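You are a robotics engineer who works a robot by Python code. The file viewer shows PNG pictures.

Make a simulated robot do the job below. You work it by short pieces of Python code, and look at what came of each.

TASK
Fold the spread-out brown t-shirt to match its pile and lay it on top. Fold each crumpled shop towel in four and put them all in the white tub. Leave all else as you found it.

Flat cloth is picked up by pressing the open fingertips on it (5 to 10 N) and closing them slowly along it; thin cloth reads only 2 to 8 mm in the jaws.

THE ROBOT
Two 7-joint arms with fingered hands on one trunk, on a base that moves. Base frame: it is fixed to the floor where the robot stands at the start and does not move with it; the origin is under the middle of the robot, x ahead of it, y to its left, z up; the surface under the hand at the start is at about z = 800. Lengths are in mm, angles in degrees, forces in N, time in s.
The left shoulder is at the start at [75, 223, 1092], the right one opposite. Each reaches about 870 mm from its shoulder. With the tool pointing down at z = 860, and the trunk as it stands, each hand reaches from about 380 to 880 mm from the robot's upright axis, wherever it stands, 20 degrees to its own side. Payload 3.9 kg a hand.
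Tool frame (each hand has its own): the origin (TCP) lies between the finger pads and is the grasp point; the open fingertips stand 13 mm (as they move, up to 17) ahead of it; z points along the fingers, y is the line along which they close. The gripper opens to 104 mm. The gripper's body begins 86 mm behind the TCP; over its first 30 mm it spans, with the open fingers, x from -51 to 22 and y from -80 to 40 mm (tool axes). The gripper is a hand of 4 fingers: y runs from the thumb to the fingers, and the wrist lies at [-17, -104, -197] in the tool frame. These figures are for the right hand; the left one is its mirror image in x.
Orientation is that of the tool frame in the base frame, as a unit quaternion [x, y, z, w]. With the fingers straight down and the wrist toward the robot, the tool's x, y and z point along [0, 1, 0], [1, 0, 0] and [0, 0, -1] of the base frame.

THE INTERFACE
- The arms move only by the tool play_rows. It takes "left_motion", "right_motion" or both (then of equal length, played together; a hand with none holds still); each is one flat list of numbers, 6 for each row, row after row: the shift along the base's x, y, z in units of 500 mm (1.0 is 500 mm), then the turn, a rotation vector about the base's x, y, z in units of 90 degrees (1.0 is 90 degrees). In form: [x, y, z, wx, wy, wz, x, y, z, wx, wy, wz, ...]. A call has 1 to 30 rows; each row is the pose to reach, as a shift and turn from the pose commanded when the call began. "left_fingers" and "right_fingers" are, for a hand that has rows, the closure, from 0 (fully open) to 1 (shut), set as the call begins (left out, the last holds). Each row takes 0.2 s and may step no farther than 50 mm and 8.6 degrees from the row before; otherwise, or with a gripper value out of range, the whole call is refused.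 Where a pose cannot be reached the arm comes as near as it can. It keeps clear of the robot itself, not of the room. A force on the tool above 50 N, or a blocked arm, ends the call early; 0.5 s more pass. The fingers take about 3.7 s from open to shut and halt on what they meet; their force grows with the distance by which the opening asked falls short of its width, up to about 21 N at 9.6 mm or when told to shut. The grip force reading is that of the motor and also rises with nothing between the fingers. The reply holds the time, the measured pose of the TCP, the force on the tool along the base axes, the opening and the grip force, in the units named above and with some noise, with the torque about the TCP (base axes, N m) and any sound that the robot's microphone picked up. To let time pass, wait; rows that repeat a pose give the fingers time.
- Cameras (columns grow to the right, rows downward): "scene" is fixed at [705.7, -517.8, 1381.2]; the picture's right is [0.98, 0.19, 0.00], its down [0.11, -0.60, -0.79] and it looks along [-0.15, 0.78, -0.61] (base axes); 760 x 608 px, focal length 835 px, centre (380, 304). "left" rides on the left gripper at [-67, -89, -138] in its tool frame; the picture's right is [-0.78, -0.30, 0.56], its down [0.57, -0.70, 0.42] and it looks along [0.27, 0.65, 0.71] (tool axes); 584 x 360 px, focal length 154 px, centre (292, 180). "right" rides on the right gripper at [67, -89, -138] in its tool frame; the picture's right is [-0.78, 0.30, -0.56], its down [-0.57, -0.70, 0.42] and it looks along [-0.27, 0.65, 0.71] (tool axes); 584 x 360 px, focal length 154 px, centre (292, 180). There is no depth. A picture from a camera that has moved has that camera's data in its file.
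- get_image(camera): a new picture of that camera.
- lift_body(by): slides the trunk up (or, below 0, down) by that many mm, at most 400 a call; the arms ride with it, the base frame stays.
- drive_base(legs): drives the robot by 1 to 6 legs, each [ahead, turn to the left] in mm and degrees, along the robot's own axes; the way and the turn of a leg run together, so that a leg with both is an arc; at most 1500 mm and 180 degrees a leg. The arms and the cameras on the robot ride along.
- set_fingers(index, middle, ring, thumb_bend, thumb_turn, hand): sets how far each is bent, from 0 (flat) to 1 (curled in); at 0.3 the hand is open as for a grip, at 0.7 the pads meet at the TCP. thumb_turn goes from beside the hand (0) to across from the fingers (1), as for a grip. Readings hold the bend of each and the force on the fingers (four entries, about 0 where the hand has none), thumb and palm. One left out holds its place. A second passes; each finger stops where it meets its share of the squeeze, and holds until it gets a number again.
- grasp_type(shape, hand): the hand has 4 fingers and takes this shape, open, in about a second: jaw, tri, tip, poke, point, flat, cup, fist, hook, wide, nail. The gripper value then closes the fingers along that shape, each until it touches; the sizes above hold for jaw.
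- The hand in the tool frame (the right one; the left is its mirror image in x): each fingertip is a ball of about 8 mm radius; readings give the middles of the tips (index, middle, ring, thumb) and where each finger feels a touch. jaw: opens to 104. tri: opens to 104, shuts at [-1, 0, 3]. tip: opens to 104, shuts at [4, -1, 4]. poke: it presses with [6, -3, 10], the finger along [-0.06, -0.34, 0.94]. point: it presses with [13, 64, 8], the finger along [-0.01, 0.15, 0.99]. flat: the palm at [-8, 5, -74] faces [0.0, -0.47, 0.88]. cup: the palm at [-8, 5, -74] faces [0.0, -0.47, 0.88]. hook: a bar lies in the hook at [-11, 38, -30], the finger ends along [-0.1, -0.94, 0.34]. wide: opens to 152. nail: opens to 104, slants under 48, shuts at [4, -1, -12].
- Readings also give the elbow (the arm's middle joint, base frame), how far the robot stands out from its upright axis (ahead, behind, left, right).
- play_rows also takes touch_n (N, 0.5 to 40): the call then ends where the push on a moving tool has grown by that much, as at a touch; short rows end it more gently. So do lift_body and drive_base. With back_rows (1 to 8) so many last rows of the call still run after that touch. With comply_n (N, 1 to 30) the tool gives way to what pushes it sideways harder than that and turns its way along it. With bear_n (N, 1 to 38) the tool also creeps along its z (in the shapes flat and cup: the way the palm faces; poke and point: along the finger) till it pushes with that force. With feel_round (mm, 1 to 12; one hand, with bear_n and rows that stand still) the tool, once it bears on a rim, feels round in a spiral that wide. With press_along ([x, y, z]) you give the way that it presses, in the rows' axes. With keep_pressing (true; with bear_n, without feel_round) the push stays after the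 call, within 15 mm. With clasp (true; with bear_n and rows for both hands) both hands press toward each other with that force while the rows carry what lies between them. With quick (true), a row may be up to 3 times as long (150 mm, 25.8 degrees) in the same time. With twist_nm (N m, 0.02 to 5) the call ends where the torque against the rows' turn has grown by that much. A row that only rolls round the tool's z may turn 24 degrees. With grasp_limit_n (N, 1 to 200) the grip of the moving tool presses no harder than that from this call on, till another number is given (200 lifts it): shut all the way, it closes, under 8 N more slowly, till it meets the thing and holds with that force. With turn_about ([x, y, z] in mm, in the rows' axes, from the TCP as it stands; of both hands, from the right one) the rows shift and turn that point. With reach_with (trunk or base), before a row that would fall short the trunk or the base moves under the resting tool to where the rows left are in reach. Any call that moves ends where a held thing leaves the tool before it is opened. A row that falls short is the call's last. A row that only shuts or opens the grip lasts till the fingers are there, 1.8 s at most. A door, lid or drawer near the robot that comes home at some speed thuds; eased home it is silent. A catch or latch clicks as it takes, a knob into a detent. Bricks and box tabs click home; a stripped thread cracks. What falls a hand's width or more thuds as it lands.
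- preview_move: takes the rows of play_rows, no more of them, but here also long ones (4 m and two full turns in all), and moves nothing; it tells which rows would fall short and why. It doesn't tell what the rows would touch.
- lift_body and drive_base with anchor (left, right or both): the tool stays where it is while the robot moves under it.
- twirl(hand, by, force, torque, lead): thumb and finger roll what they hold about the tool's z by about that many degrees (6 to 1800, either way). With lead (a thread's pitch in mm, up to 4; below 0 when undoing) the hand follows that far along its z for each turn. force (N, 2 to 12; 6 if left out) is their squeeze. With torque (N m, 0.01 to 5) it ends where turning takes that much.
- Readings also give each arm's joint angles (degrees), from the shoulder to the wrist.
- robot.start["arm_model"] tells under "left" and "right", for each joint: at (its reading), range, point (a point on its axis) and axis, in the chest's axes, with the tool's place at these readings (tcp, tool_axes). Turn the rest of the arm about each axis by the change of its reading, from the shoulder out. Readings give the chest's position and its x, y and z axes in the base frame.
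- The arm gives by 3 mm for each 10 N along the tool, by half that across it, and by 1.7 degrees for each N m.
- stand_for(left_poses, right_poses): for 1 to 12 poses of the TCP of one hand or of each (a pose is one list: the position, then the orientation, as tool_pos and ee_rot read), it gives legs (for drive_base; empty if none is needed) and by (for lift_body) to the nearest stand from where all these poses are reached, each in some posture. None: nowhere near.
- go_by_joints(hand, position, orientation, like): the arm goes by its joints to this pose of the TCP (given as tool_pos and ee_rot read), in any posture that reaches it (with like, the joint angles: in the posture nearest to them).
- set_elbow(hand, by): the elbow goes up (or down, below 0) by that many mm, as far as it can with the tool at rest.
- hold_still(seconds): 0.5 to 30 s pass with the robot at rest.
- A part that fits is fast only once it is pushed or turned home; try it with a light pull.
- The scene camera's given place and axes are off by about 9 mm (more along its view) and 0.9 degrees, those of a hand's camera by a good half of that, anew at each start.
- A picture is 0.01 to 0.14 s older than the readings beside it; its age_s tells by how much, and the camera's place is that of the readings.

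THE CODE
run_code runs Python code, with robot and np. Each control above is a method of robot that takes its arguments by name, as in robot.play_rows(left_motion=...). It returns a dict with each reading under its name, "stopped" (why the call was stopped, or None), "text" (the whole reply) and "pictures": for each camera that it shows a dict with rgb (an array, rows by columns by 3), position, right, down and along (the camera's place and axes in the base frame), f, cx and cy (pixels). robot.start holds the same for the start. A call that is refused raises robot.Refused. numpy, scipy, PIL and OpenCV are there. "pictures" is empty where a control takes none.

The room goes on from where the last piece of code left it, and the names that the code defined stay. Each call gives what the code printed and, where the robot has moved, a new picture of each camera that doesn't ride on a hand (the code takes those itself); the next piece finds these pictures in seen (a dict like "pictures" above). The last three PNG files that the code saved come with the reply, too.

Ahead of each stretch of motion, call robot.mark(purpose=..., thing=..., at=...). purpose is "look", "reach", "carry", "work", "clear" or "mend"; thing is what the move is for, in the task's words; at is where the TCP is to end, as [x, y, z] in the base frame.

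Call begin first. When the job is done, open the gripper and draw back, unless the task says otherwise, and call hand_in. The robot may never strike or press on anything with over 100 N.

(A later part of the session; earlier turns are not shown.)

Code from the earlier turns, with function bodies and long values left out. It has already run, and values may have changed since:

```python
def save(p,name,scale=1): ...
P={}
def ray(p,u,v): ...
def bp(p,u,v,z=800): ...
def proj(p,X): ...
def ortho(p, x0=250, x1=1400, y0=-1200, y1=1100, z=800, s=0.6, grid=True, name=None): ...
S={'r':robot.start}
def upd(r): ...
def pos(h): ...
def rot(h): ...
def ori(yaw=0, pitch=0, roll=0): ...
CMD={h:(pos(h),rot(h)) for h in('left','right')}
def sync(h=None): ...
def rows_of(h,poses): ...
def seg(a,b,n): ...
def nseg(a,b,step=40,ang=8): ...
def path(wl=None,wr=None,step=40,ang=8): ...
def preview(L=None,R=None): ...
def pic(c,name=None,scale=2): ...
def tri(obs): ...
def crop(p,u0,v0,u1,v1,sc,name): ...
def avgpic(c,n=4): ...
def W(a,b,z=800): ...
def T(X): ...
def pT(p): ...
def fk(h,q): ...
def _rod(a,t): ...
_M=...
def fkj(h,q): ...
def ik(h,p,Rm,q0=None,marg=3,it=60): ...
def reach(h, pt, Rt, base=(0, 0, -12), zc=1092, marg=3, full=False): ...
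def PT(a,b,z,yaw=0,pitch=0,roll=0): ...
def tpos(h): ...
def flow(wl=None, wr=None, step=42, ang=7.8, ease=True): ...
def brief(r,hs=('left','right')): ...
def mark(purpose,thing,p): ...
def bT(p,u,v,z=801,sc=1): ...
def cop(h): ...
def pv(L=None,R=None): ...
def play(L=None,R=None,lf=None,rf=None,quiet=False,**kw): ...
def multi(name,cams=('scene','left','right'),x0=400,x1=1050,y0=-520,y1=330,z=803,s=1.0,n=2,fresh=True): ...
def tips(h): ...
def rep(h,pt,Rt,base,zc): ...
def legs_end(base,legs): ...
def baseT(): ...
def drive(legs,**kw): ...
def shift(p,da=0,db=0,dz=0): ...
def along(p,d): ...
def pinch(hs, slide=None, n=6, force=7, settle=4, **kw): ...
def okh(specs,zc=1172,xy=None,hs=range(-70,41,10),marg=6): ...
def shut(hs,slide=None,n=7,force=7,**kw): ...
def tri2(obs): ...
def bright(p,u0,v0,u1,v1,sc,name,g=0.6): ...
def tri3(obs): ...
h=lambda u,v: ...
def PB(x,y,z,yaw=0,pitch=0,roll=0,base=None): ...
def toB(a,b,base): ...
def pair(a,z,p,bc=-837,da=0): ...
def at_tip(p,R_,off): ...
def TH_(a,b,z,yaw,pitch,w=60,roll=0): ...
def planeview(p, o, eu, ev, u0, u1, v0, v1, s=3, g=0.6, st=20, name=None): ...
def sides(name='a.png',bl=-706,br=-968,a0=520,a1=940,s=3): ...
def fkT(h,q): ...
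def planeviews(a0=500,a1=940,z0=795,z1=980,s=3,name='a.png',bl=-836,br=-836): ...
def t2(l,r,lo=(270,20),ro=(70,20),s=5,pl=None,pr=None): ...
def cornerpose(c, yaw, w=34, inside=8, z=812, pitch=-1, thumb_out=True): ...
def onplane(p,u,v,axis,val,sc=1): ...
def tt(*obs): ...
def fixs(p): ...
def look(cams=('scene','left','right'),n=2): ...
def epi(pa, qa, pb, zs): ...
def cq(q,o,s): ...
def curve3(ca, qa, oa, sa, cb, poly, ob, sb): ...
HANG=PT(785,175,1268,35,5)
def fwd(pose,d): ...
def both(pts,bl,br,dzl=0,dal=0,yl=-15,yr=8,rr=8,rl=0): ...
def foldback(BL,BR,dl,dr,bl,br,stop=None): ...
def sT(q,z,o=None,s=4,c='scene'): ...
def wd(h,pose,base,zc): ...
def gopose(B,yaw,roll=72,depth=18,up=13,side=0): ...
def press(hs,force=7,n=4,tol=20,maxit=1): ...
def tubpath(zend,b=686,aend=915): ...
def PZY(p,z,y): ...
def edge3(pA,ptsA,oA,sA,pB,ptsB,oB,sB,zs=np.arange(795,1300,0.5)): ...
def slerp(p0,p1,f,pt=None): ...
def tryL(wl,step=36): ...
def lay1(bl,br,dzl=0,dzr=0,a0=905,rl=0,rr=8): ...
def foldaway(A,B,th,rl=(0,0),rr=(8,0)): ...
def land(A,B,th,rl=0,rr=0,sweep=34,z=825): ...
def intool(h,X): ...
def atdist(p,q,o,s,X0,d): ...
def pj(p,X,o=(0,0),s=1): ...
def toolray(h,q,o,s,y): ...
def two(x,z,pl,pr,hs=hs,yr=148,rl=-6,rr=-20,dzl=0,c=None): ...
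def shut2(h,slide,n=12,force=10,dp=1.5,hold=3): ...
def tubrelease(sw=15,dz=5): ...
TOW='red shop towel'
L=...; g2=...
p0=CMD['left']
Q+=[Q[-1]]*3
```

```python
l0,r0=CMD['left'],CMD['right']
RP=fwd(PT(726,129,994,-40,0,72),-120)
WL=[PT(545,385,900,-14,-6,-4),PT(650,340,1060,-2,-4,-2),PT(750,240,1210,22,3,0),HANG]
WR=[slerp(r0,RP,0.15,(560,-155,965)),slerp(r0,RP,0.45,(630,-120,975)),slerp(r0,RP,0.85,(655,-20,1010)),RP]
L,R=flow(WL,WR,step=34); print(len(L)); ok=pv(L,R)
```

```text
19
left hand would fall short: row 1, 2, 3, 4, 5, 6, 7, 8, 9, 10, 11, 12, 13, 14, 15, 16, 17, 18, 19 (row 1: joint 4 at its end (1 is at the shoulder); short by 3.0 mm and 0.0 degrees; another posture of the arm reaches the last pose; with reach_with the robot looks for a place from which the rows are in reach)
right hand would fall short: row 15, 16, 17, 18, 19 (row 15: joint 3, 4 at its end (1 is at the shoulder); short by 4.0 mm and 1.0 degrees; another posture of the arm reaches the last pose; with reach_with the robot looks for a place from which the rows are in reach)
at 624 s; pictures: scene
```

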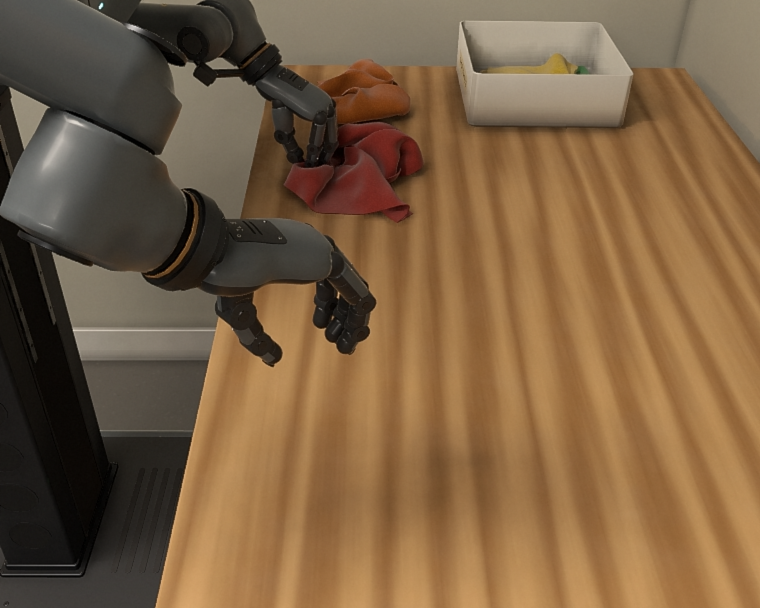

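```python
print(S['r']['left_joint angles'],S['r']['right_joint angles'])
def tryR(wr,step=34):
    _,R=flow(None,wr,step=step); print(len(R),end=' '); return pv(None,R)
for wl in ([PT(530,392,850,-20,-16,-10),PT(600,375,960,-20,-18,-10),PT(740,270,1180,10,-3,-3),HANG],[PT(540,395,855,-20,-14,-14),PT(640,380,940,-15,-15,-15),PT(750,280,1150,10,-3,-5),HANG]):
    okL=tryL(wl,34)
    if okL: WL=wl; break
for wr in ([slerp(r0,RP,0.12,(600,-160,950)),slerp(r0,RP,0.45,(700,-130,950)),slerp(r0,RP,0.85,(690,-20,1000)),RP],[slerp(r0,RP,0.1,(640,-160,930)),slerp(r0,RP,0.5,(760,-120,940)),slerp(r0,RP,0.9,(710,-10,1000)),RP]):
    okR=tryR(wr)
    if okR: WR=wr; break
```

```text
[-50.2, 14.6, -27.4, 142.6, -3.7, -50.2, -0.1] [60.5, 142.1, -94.1, 140.8, 155.6, -19.5, -72.6]
21 every row is in reach
15 right hand would fall short: row 6, 7, 8, 9, 10, 11, 12, 13, 14, 15 (row 6: joint 3, 5 at its end (1 is at the shoulder); short by 17.0 mm and 5.0 degrees; another posture of the arm reaches the last pose; with reach_with the robot looks for a place from which the rows are in reach)
17 right hand would fall short: row 6, 7, 8, 9, 10, 11, 12, 13, 14, 15, 16, 17 (row 6: joint 5 at its end (1 is at the shoulder); short by 27.0 mm and 6.0 degrees; another posture of the arm reaches the last pose; with reach_with the robot looks for a place from which the rows are in reach)
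at 624 s; pictures: scene
```

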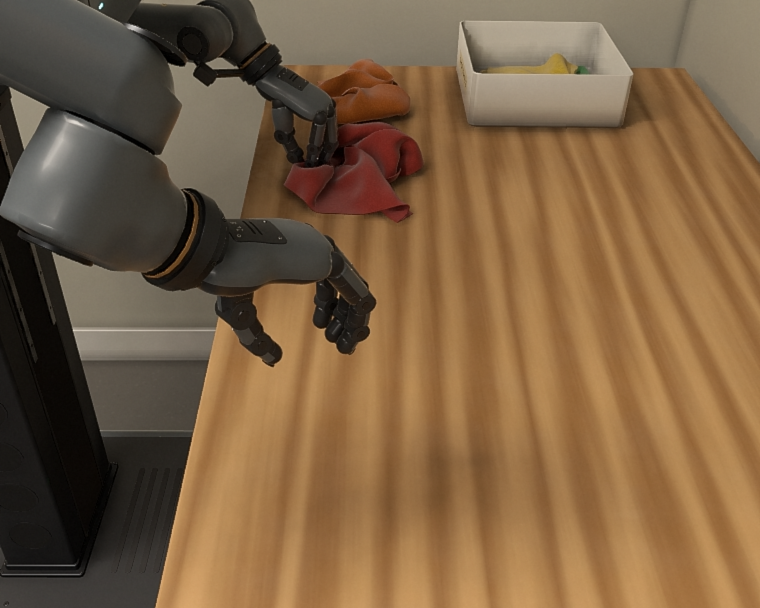

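```python
L,_=flow(WL,None,step=34)
mark('carry',TOW,HANG); r=play(L,None)
look(n=3); save(P['left'],'l.png',2); save(P['right'],'r.png',2)
```

```text
t=628.6 stopped=None
  left: T=[ 786.2  175.1 1268.3] F=[-0.1, 0.0, 0.1] w=0.0 gf=21.3 ff=[0.1, 0.1, 0.0, 0.0, 0.1, 0.0] elbowT=[ 560.  435. 1351.]
at 630 s; pictures: scene, l.png, r.png
```

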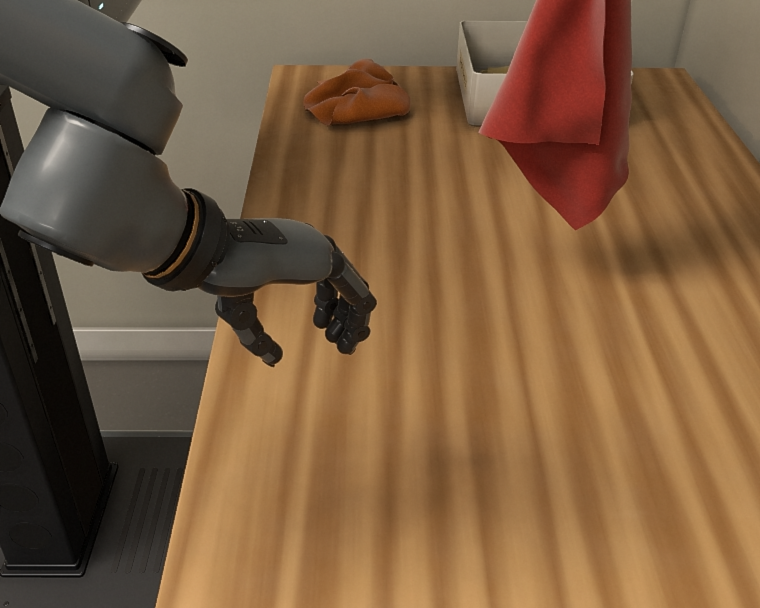

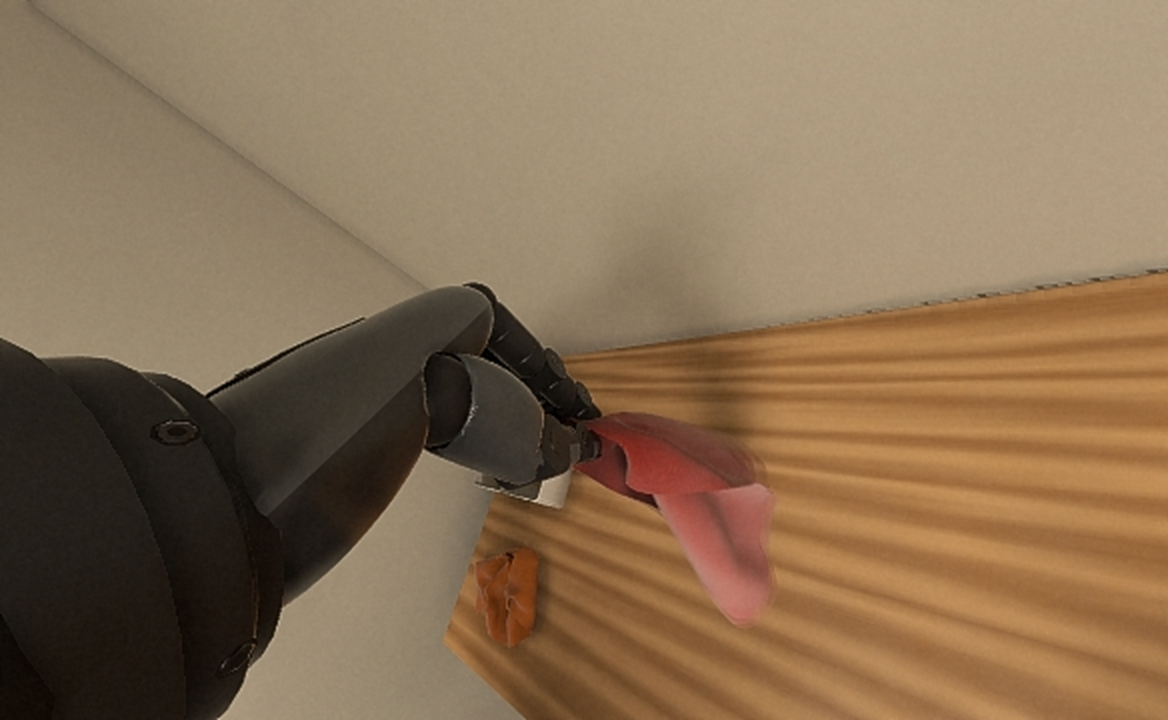

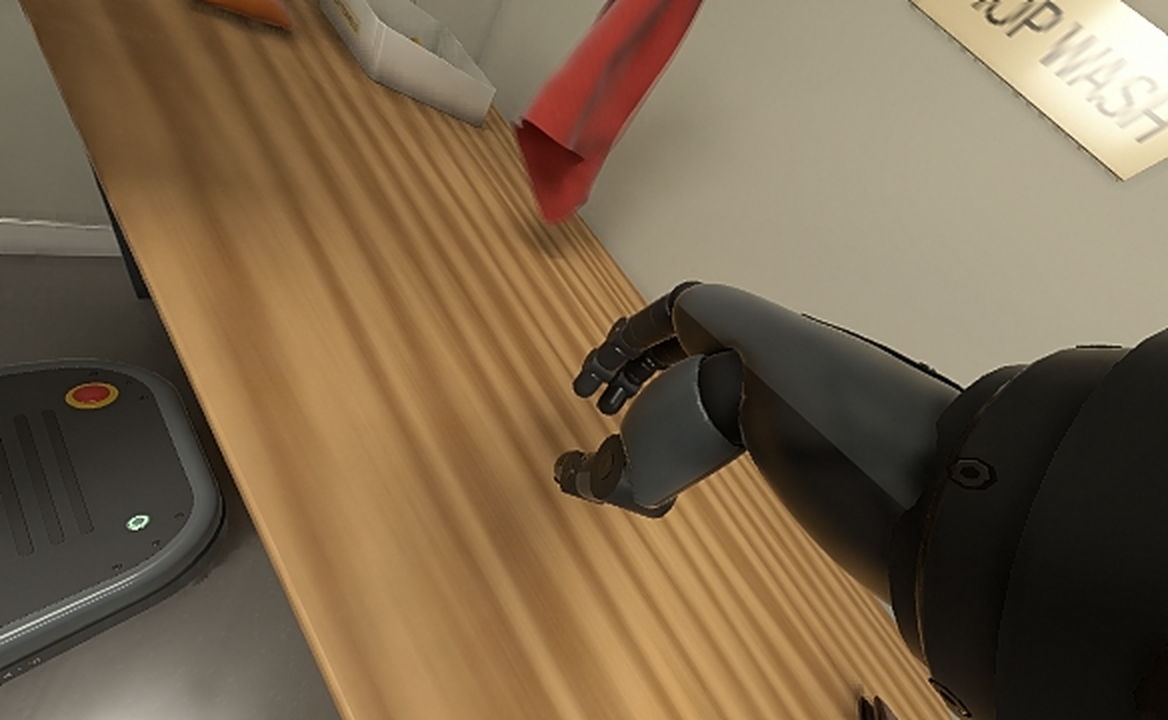

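```python
look(n=4); oS,oR,oL=(465,0),(245,0),(275,190)
bright(P['scene'],465,0,645,240,5,'s2.png',0.6); bright(P['right'],245,0,360,120,9,'r.png',0.55); bright(P['left'],275,190,400,325,8,'l.png',0.55)
```

```text
at 634 s; pictures: s2.png, r.png, l.png
```

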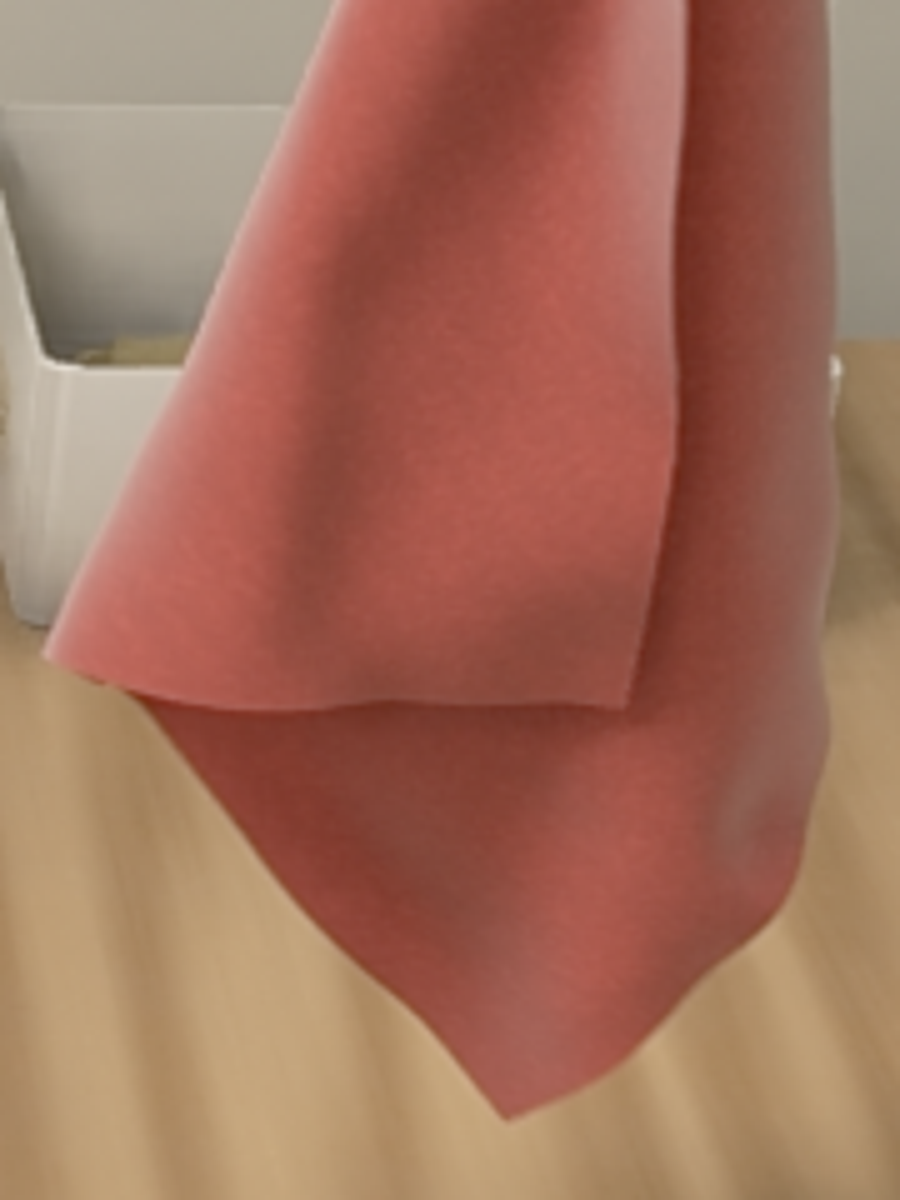

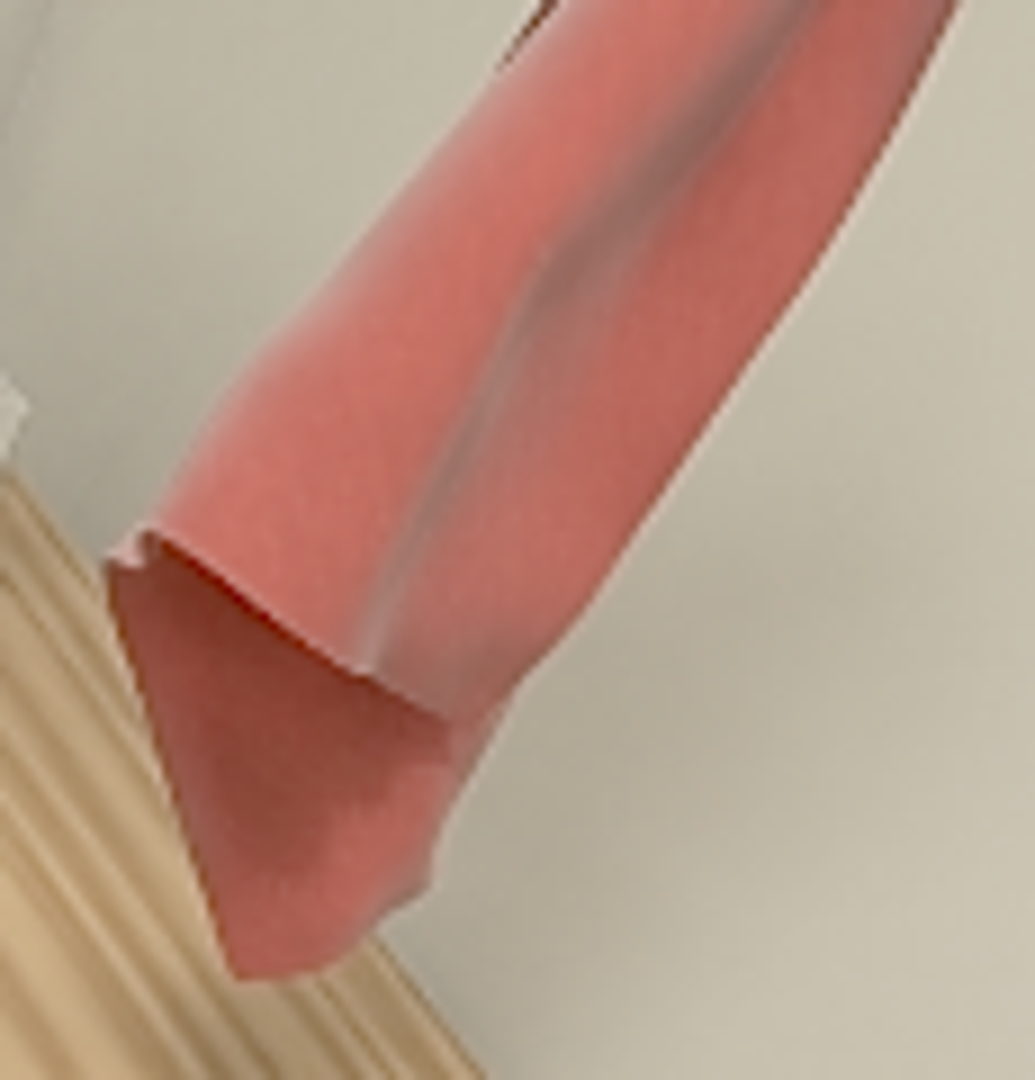

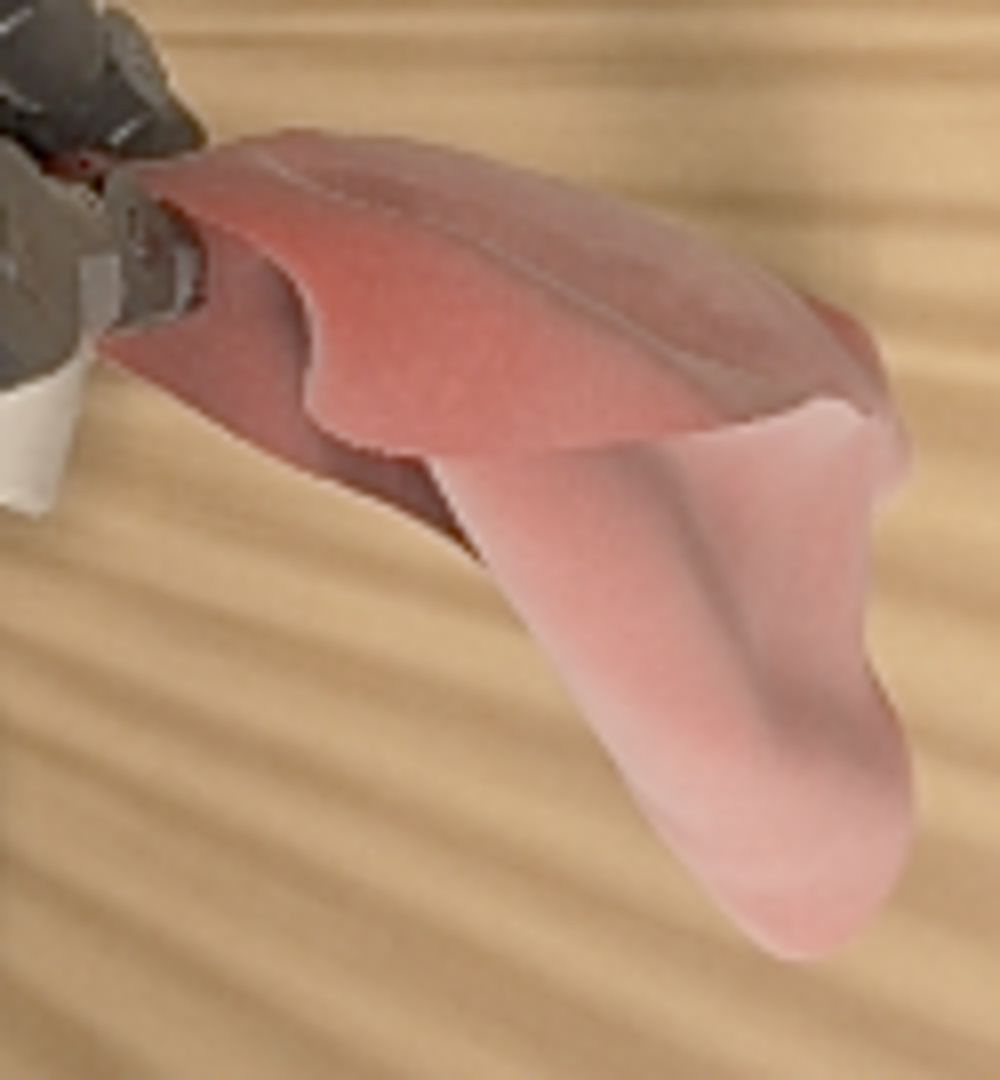

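```python
C,e=tt(('scene',(628,710),oS,5),('right',(452,718),oR,9)); print('corner',C,e,np.linalg.norm(C-tpos('left')),pj(P['left'],C,oL,8))
for d in (270,280,290): print(atdist(P['scene'],(628,710),oS,5,tpos('left'),d))
print('near fold',tt(('scene',(45,657),oS,5),('right',(148,528),oR,9),('left',(800,960),oL,8)))
print('bottom',tt(('scene',(508,1122),oS,5),('right',(235,980),oR,9)))
print('far',tt(('scene',(790,905),oS,5),('right',(430,888),oR,9)))
edge3(P['scene'],[(560,705),(480,703),(385,700),(270,710),(160,697)],oS,5,P['right'],[(470,730),(452,718),(370,675),(300,635),(220,578),(155,535)],oR,9)
edge3(P['scene'],[(640,640),(660,540),(675,430),(675,280),(685,50)],oS,5,P['right'],[(452,745),(470,735),(520,680),(590,595),(700,435),(820,260),(955,0)],oR,9)
```

```text
corner [811. 131. 985.] [[-0.2, -1.4], [-0.1, 0.6]] 287.78245255748305 [872. 453.]
None
[array([ 773.,    2., 1048.]), array([802.,  99., 999.])]
[array([ 764.,  -31., 1065.]), array([811., 132., 983.])]
near fold (array([691., 148., 988.]), [[-0.3, 0.4], [0.4, 0.3], [-0.5, 0.1]])
bottom (array([802., 141., 876.]), [[-0.0, 0.1], [0.0, -0.0]])
far (array([853., 131., 935.]), [[-0.0, 1.3], [0.1, -0.4]])
(560, 705) [794. 120. 990.] 0.0
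(480, 703) [778. 122. 989.] 0.0
(385, 700) [759. 127. 988.] 0.0
(270, 710) [733. 113. 993.] 0.0
(160, 697) [712. 122. 991.] 0.0
(640, 640) [ 807.  118. 1005.] 0.0
(660, 540) [ 807.  115. 1028.] 0.1
(675, 430) [ 806.  113. 1052.] 0.0
(675, 280) [ 800.  109. 1084.] 0.2
(685, 50) [ 795.  107. 1127.] 0.2
at 634 s; pictures: none, as the robot has not moved
```

```python
look()
save(P['scene'],'s.png',1.5); save(P['left'],'l.png',2); save(P['right'],'r.png',2)
brief(S['r'])
print([k for k in S['r'].keys()])
print(S['r']['right_joints'] if 'right_joints' in S['r'] else None)
print(_M['right'][3])
```

```text
t=628.6 stopped=None
  left: T=[ 786.2  175.1 1268.3] F=[-0.1, 0.0, 0.1] w=0.0 gf=21.3 ff=[0.1, 0.1, 0.0, 0.0, 0.1, 0.0] elbowT=[ 560.  435. 1351.]
  right: T=[ 524.6 -160.7  965.2] F=[-0.4, -1.1, 0.6] w=33.3 gf=0.1 ff=[0.1, 0.0, 0.0, 0.0, 0.1, 0.0] elbowT=[ 156. -214. 1375.]
['stopped', 'text', 'clock', 'left_tool_pos', 'left_ee_rot', 'left_ft_force', 'left_wrist_torque', 'left_gripper_width', 'left_grip_force', 'left_shape', 'left_bend', 'left_finger forces', 'left_fingertips', 'left_joint angles', 'left_elbow', 'right_tool_pos', 'right_ee_rot', 'right_ft_force', 'right_wrist_torque', 'right_gripper_width', 'right_grip_force', 'right_shape', 'right_bend', 'right_finger forces', 'right_fingertips', 'right_joint angles', 'right_elbow', "left joints allow a turn about the tool's z of", 'trunk travel left (down, up)', 'robot x, y, heading', 'stands out', 'chest position', 'chest axes', 'pictures']
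None
[[ -66.  170.]
 [ -23.  147.]
 [-147.  147.]
 [   2.  144.]
 [-164.  164.]
 [-115.  115.]
 [-172.  172.]]
at 637 s; pictures: s.png, l.png, r.png
```

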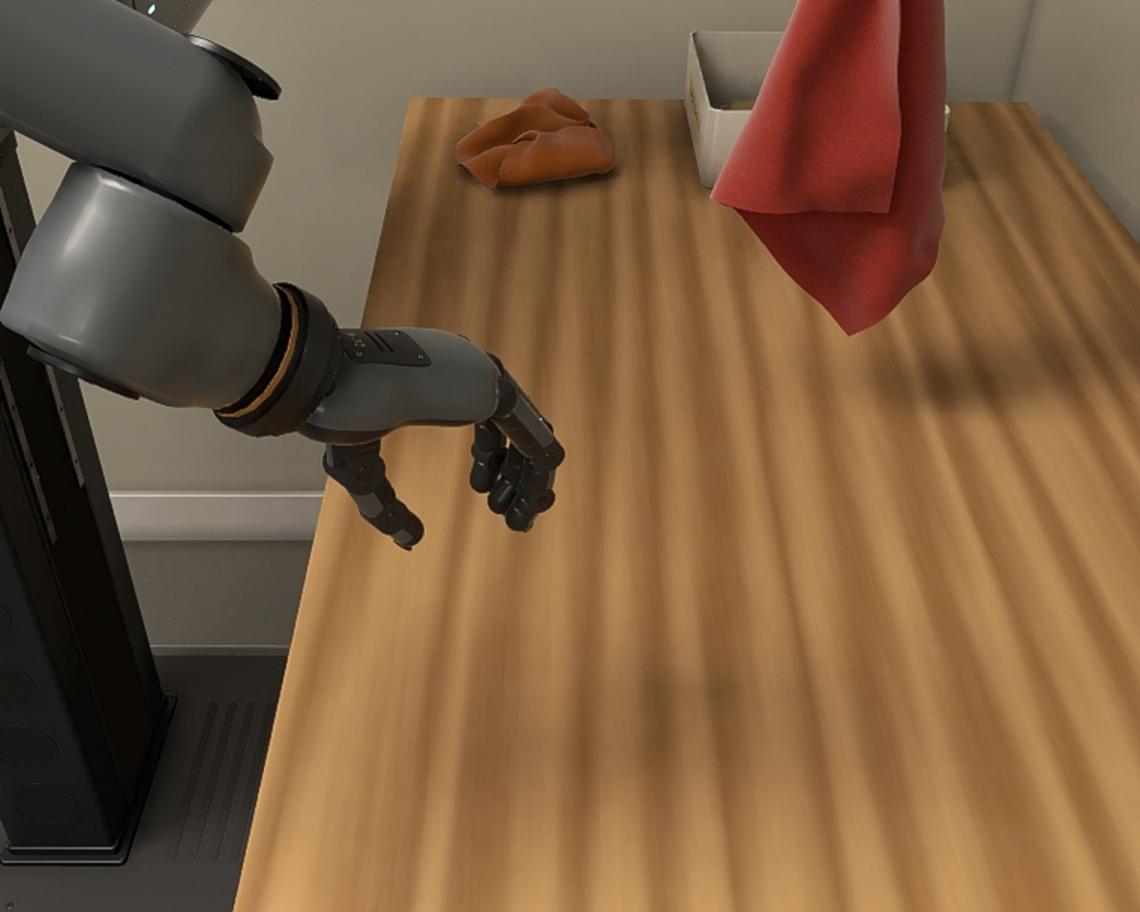

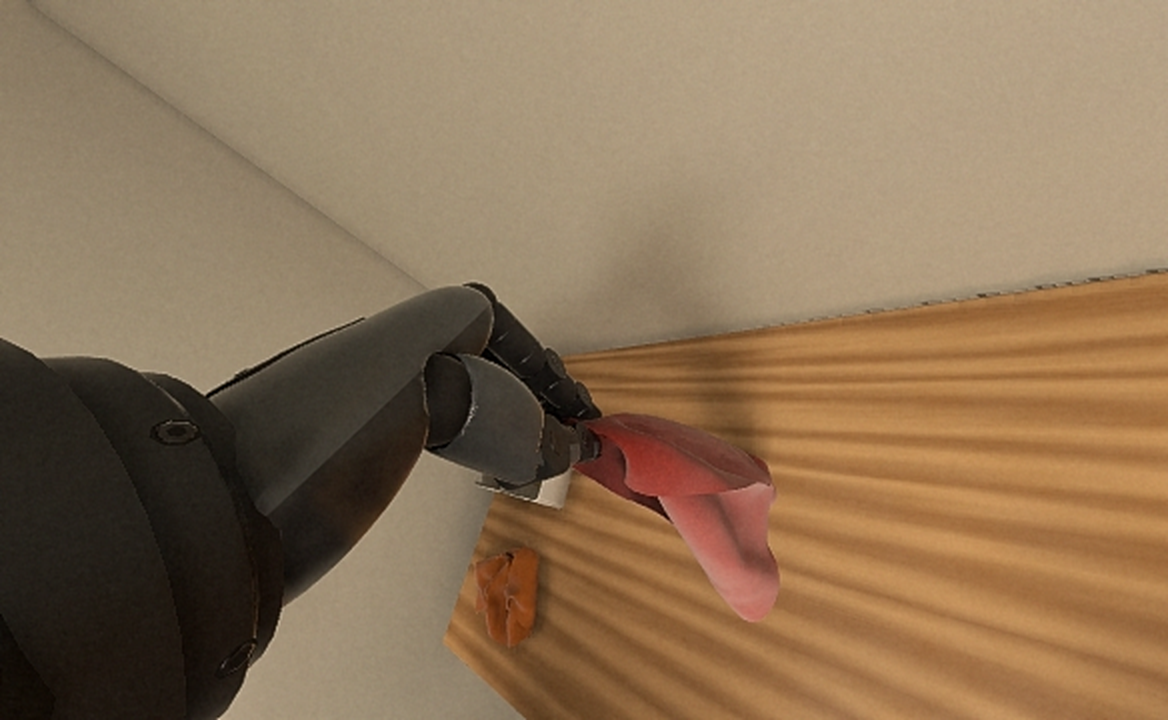

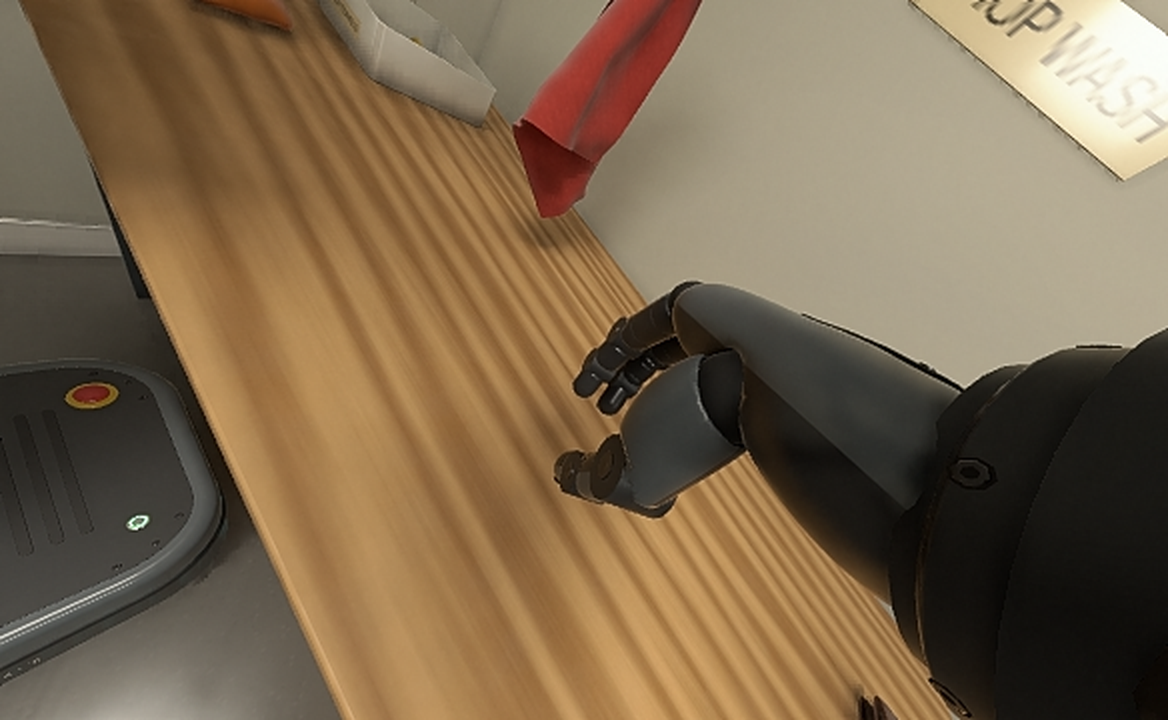

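```python
r=S['r']; print(r['left_joint angles'],r['right_joint angles'],r['chest position'],r['chest axes'])
for y in (-40,-50,-60):
    print(y,end=' '); tryL([PT(790,185,1268,y,5)])
C=np.array(r['chest position']); CA=np.array(r['chest axes']).reshape(3,3)
def inchest(pose):
    return CA@(pose[0]-C), CA@pose[1].as_matrix()
x,R_,_,_=fkj('right',np.array(r['right_joint angles'])); print(x, inchest((pos('right'),rot('right')))[0])
pre=fwd(gopose((747,154,987),10),-115); print(np.round(T(pre[0])))
for q0 in ([30,45,-10,110,45,-90,45],[30,30,-10,110,45,-20,0],[30,30,10,100,-45,20,0],[40,20,0,100,0,0,0]):
    q,e,pts=ik('right',*inchest(pre),q0); print(np.round(q),round(e,1),np.round(T(C+CA.T@pts[3])))
```

```text
[107.5, 27.4, -67.6, 84.2, 67.7, -115.1, 104.7] [60.5, 142.1, -94.0, 140.9, 155.7, -19.5, -72.5] [143.9, 264.0, 1224.7] [[0.9798, 0.1997, 0.0], [-0.1997, 0.9798, 0.0], [0.0, 0.0, 1.0]]
-40 11 every row is in reach
-50 12 every row is in reach
-60 14 every row is in reach
[ 331.83833491 -385.19360498 -259.54687968] [ 332.14111 -386.1948  -259.5    ]
[ 763.   64. 1036.]
[ 13.  22.  10. 107.  85. -74.  28.] 0.0 [ 359. -107.  973.]
[ 11.  36.   2. 107.  96. -62.  28.] 0.0 [ 350. -163. 1002.]
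[  14.   16.   17.   85.  -99.   80. -169.] 28.5 [ 352. -146.  991.]
[ 11.  35.   2. 107.  95. -63.  28.] 0.2 [ 350. -159. 1000.]
at 637 s; pictures: scene
```

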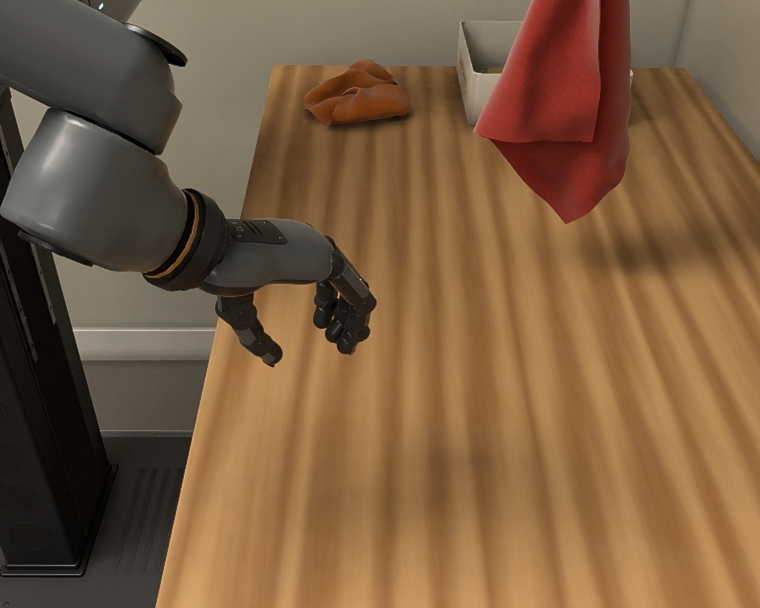

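```python
tgt=PT(795,190,1268,-45,5)
L,_=flow([tgt],None,step=30,ang=6)
if pv(L,None):
    mark('carry',TOW,tgt); play(L+[L[-1]]*2,None)
look()
save(P['scene'],'s.png',1.5); save(P['left'],'l.png',2); save(P['right'],'r.png',2)
```

```text
every row is in reach
t=640.7 stopped=None
  left: T=[ 795.8  190.3 1267.8] F=[0.1, -0.1, -0.6] w=0.0 gf=21.2 ff=[0.1, 0.1, 0.1, 0.1, 0.1, 0.0] elbowT=[ 545.  561. 1315.]
at 642 s; pictures: scene, s.png, l.png, r.png
```

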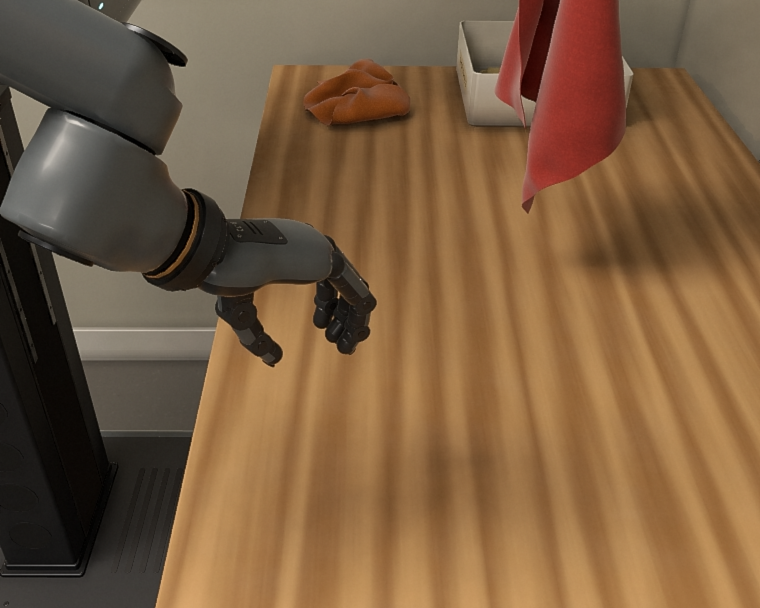

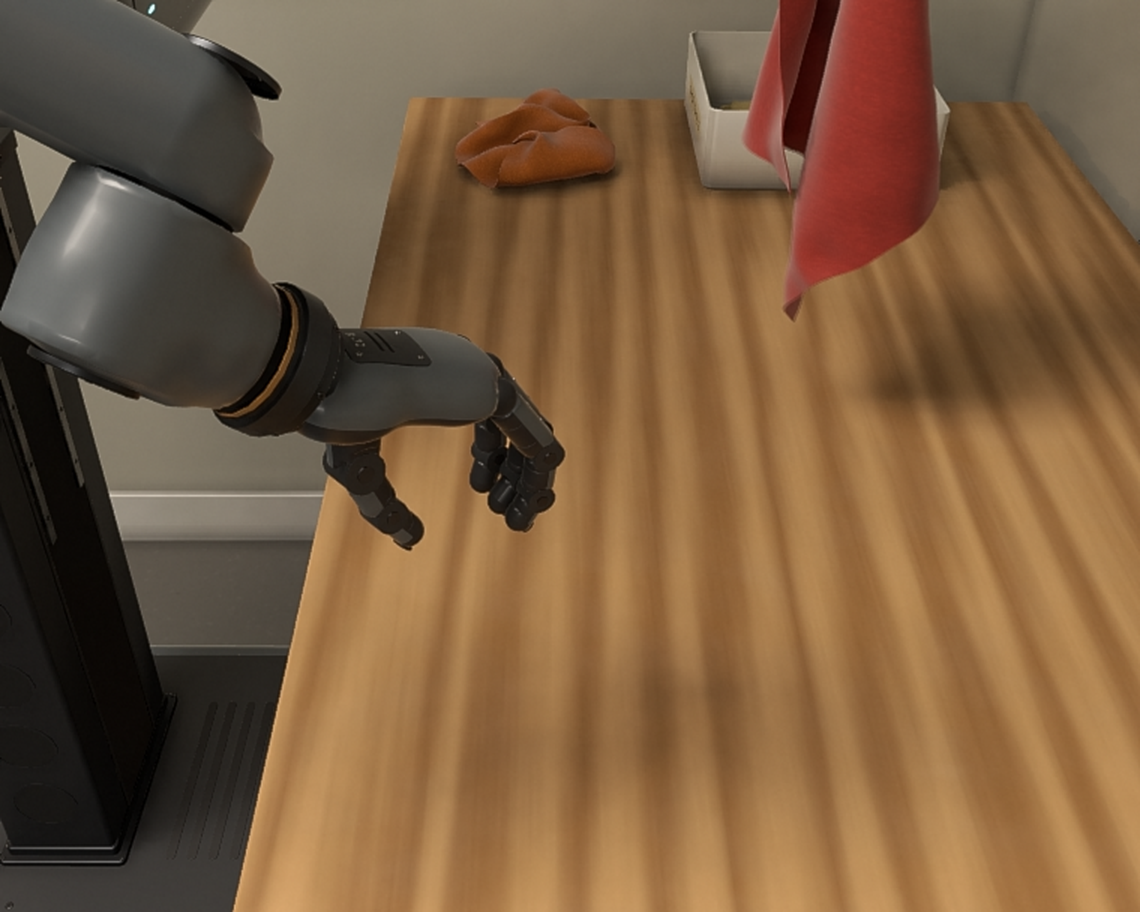

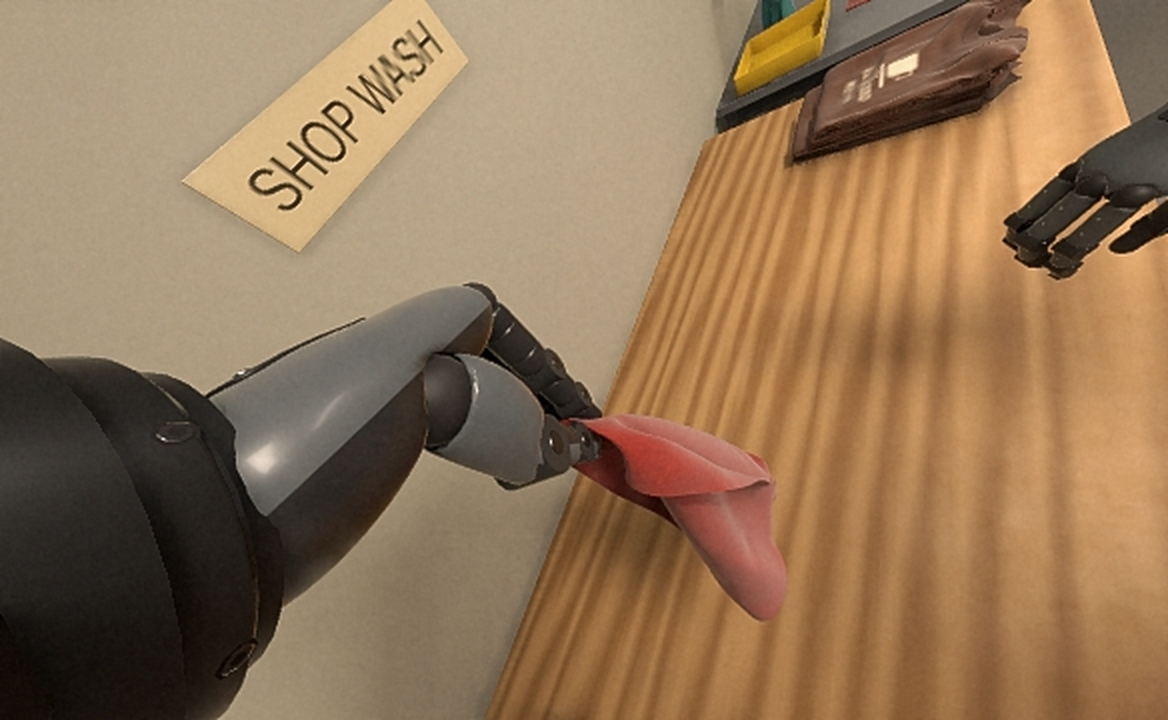

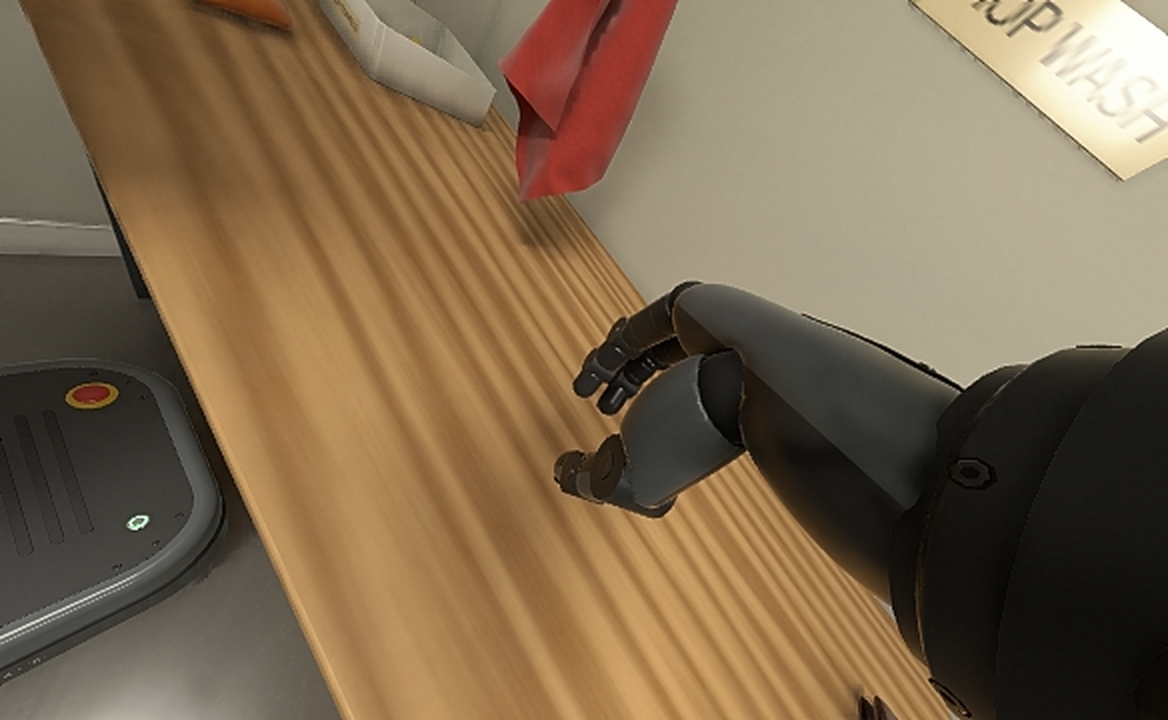

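```python
Z=(0,0)
bright(P['scene'],470,0,660,230,5,'s.png',0.7); bright(P['right'],235,0,355,110,8,'r.png',0.7); bright(P['left'],280,195,410,320,7,'l.png',0.7)
print(tt(('scene',(790,192),Z,1.5),('right',(555,133),Z,2)))
print(tt(('scene',(790,192),Z,1.5),('left',(771,481),Z,2)))
print(tt(('scene',(793,320),Z,1.5),('right',(523,201),Z,2)))
print(tt(('scene',(745,143),Z,1.5),('right',(501,65),Z,2)))
```

```text
(array([747., 151., 989.]), [[0.1, 0.7], [0.0, -0.3]])
(array([749., 146., 992.]), [[2.8, -0.4], [1.5, 0.6]])
(array([760., 151., 887.]), [[-0.0, -1.9], [-0.1, 0.8]])
(array([726., 247., 990.]), [[-1.5, -5.0], [0.2, 3.3]])
at 642 s; pictures: s.png, r.png, l.png
```

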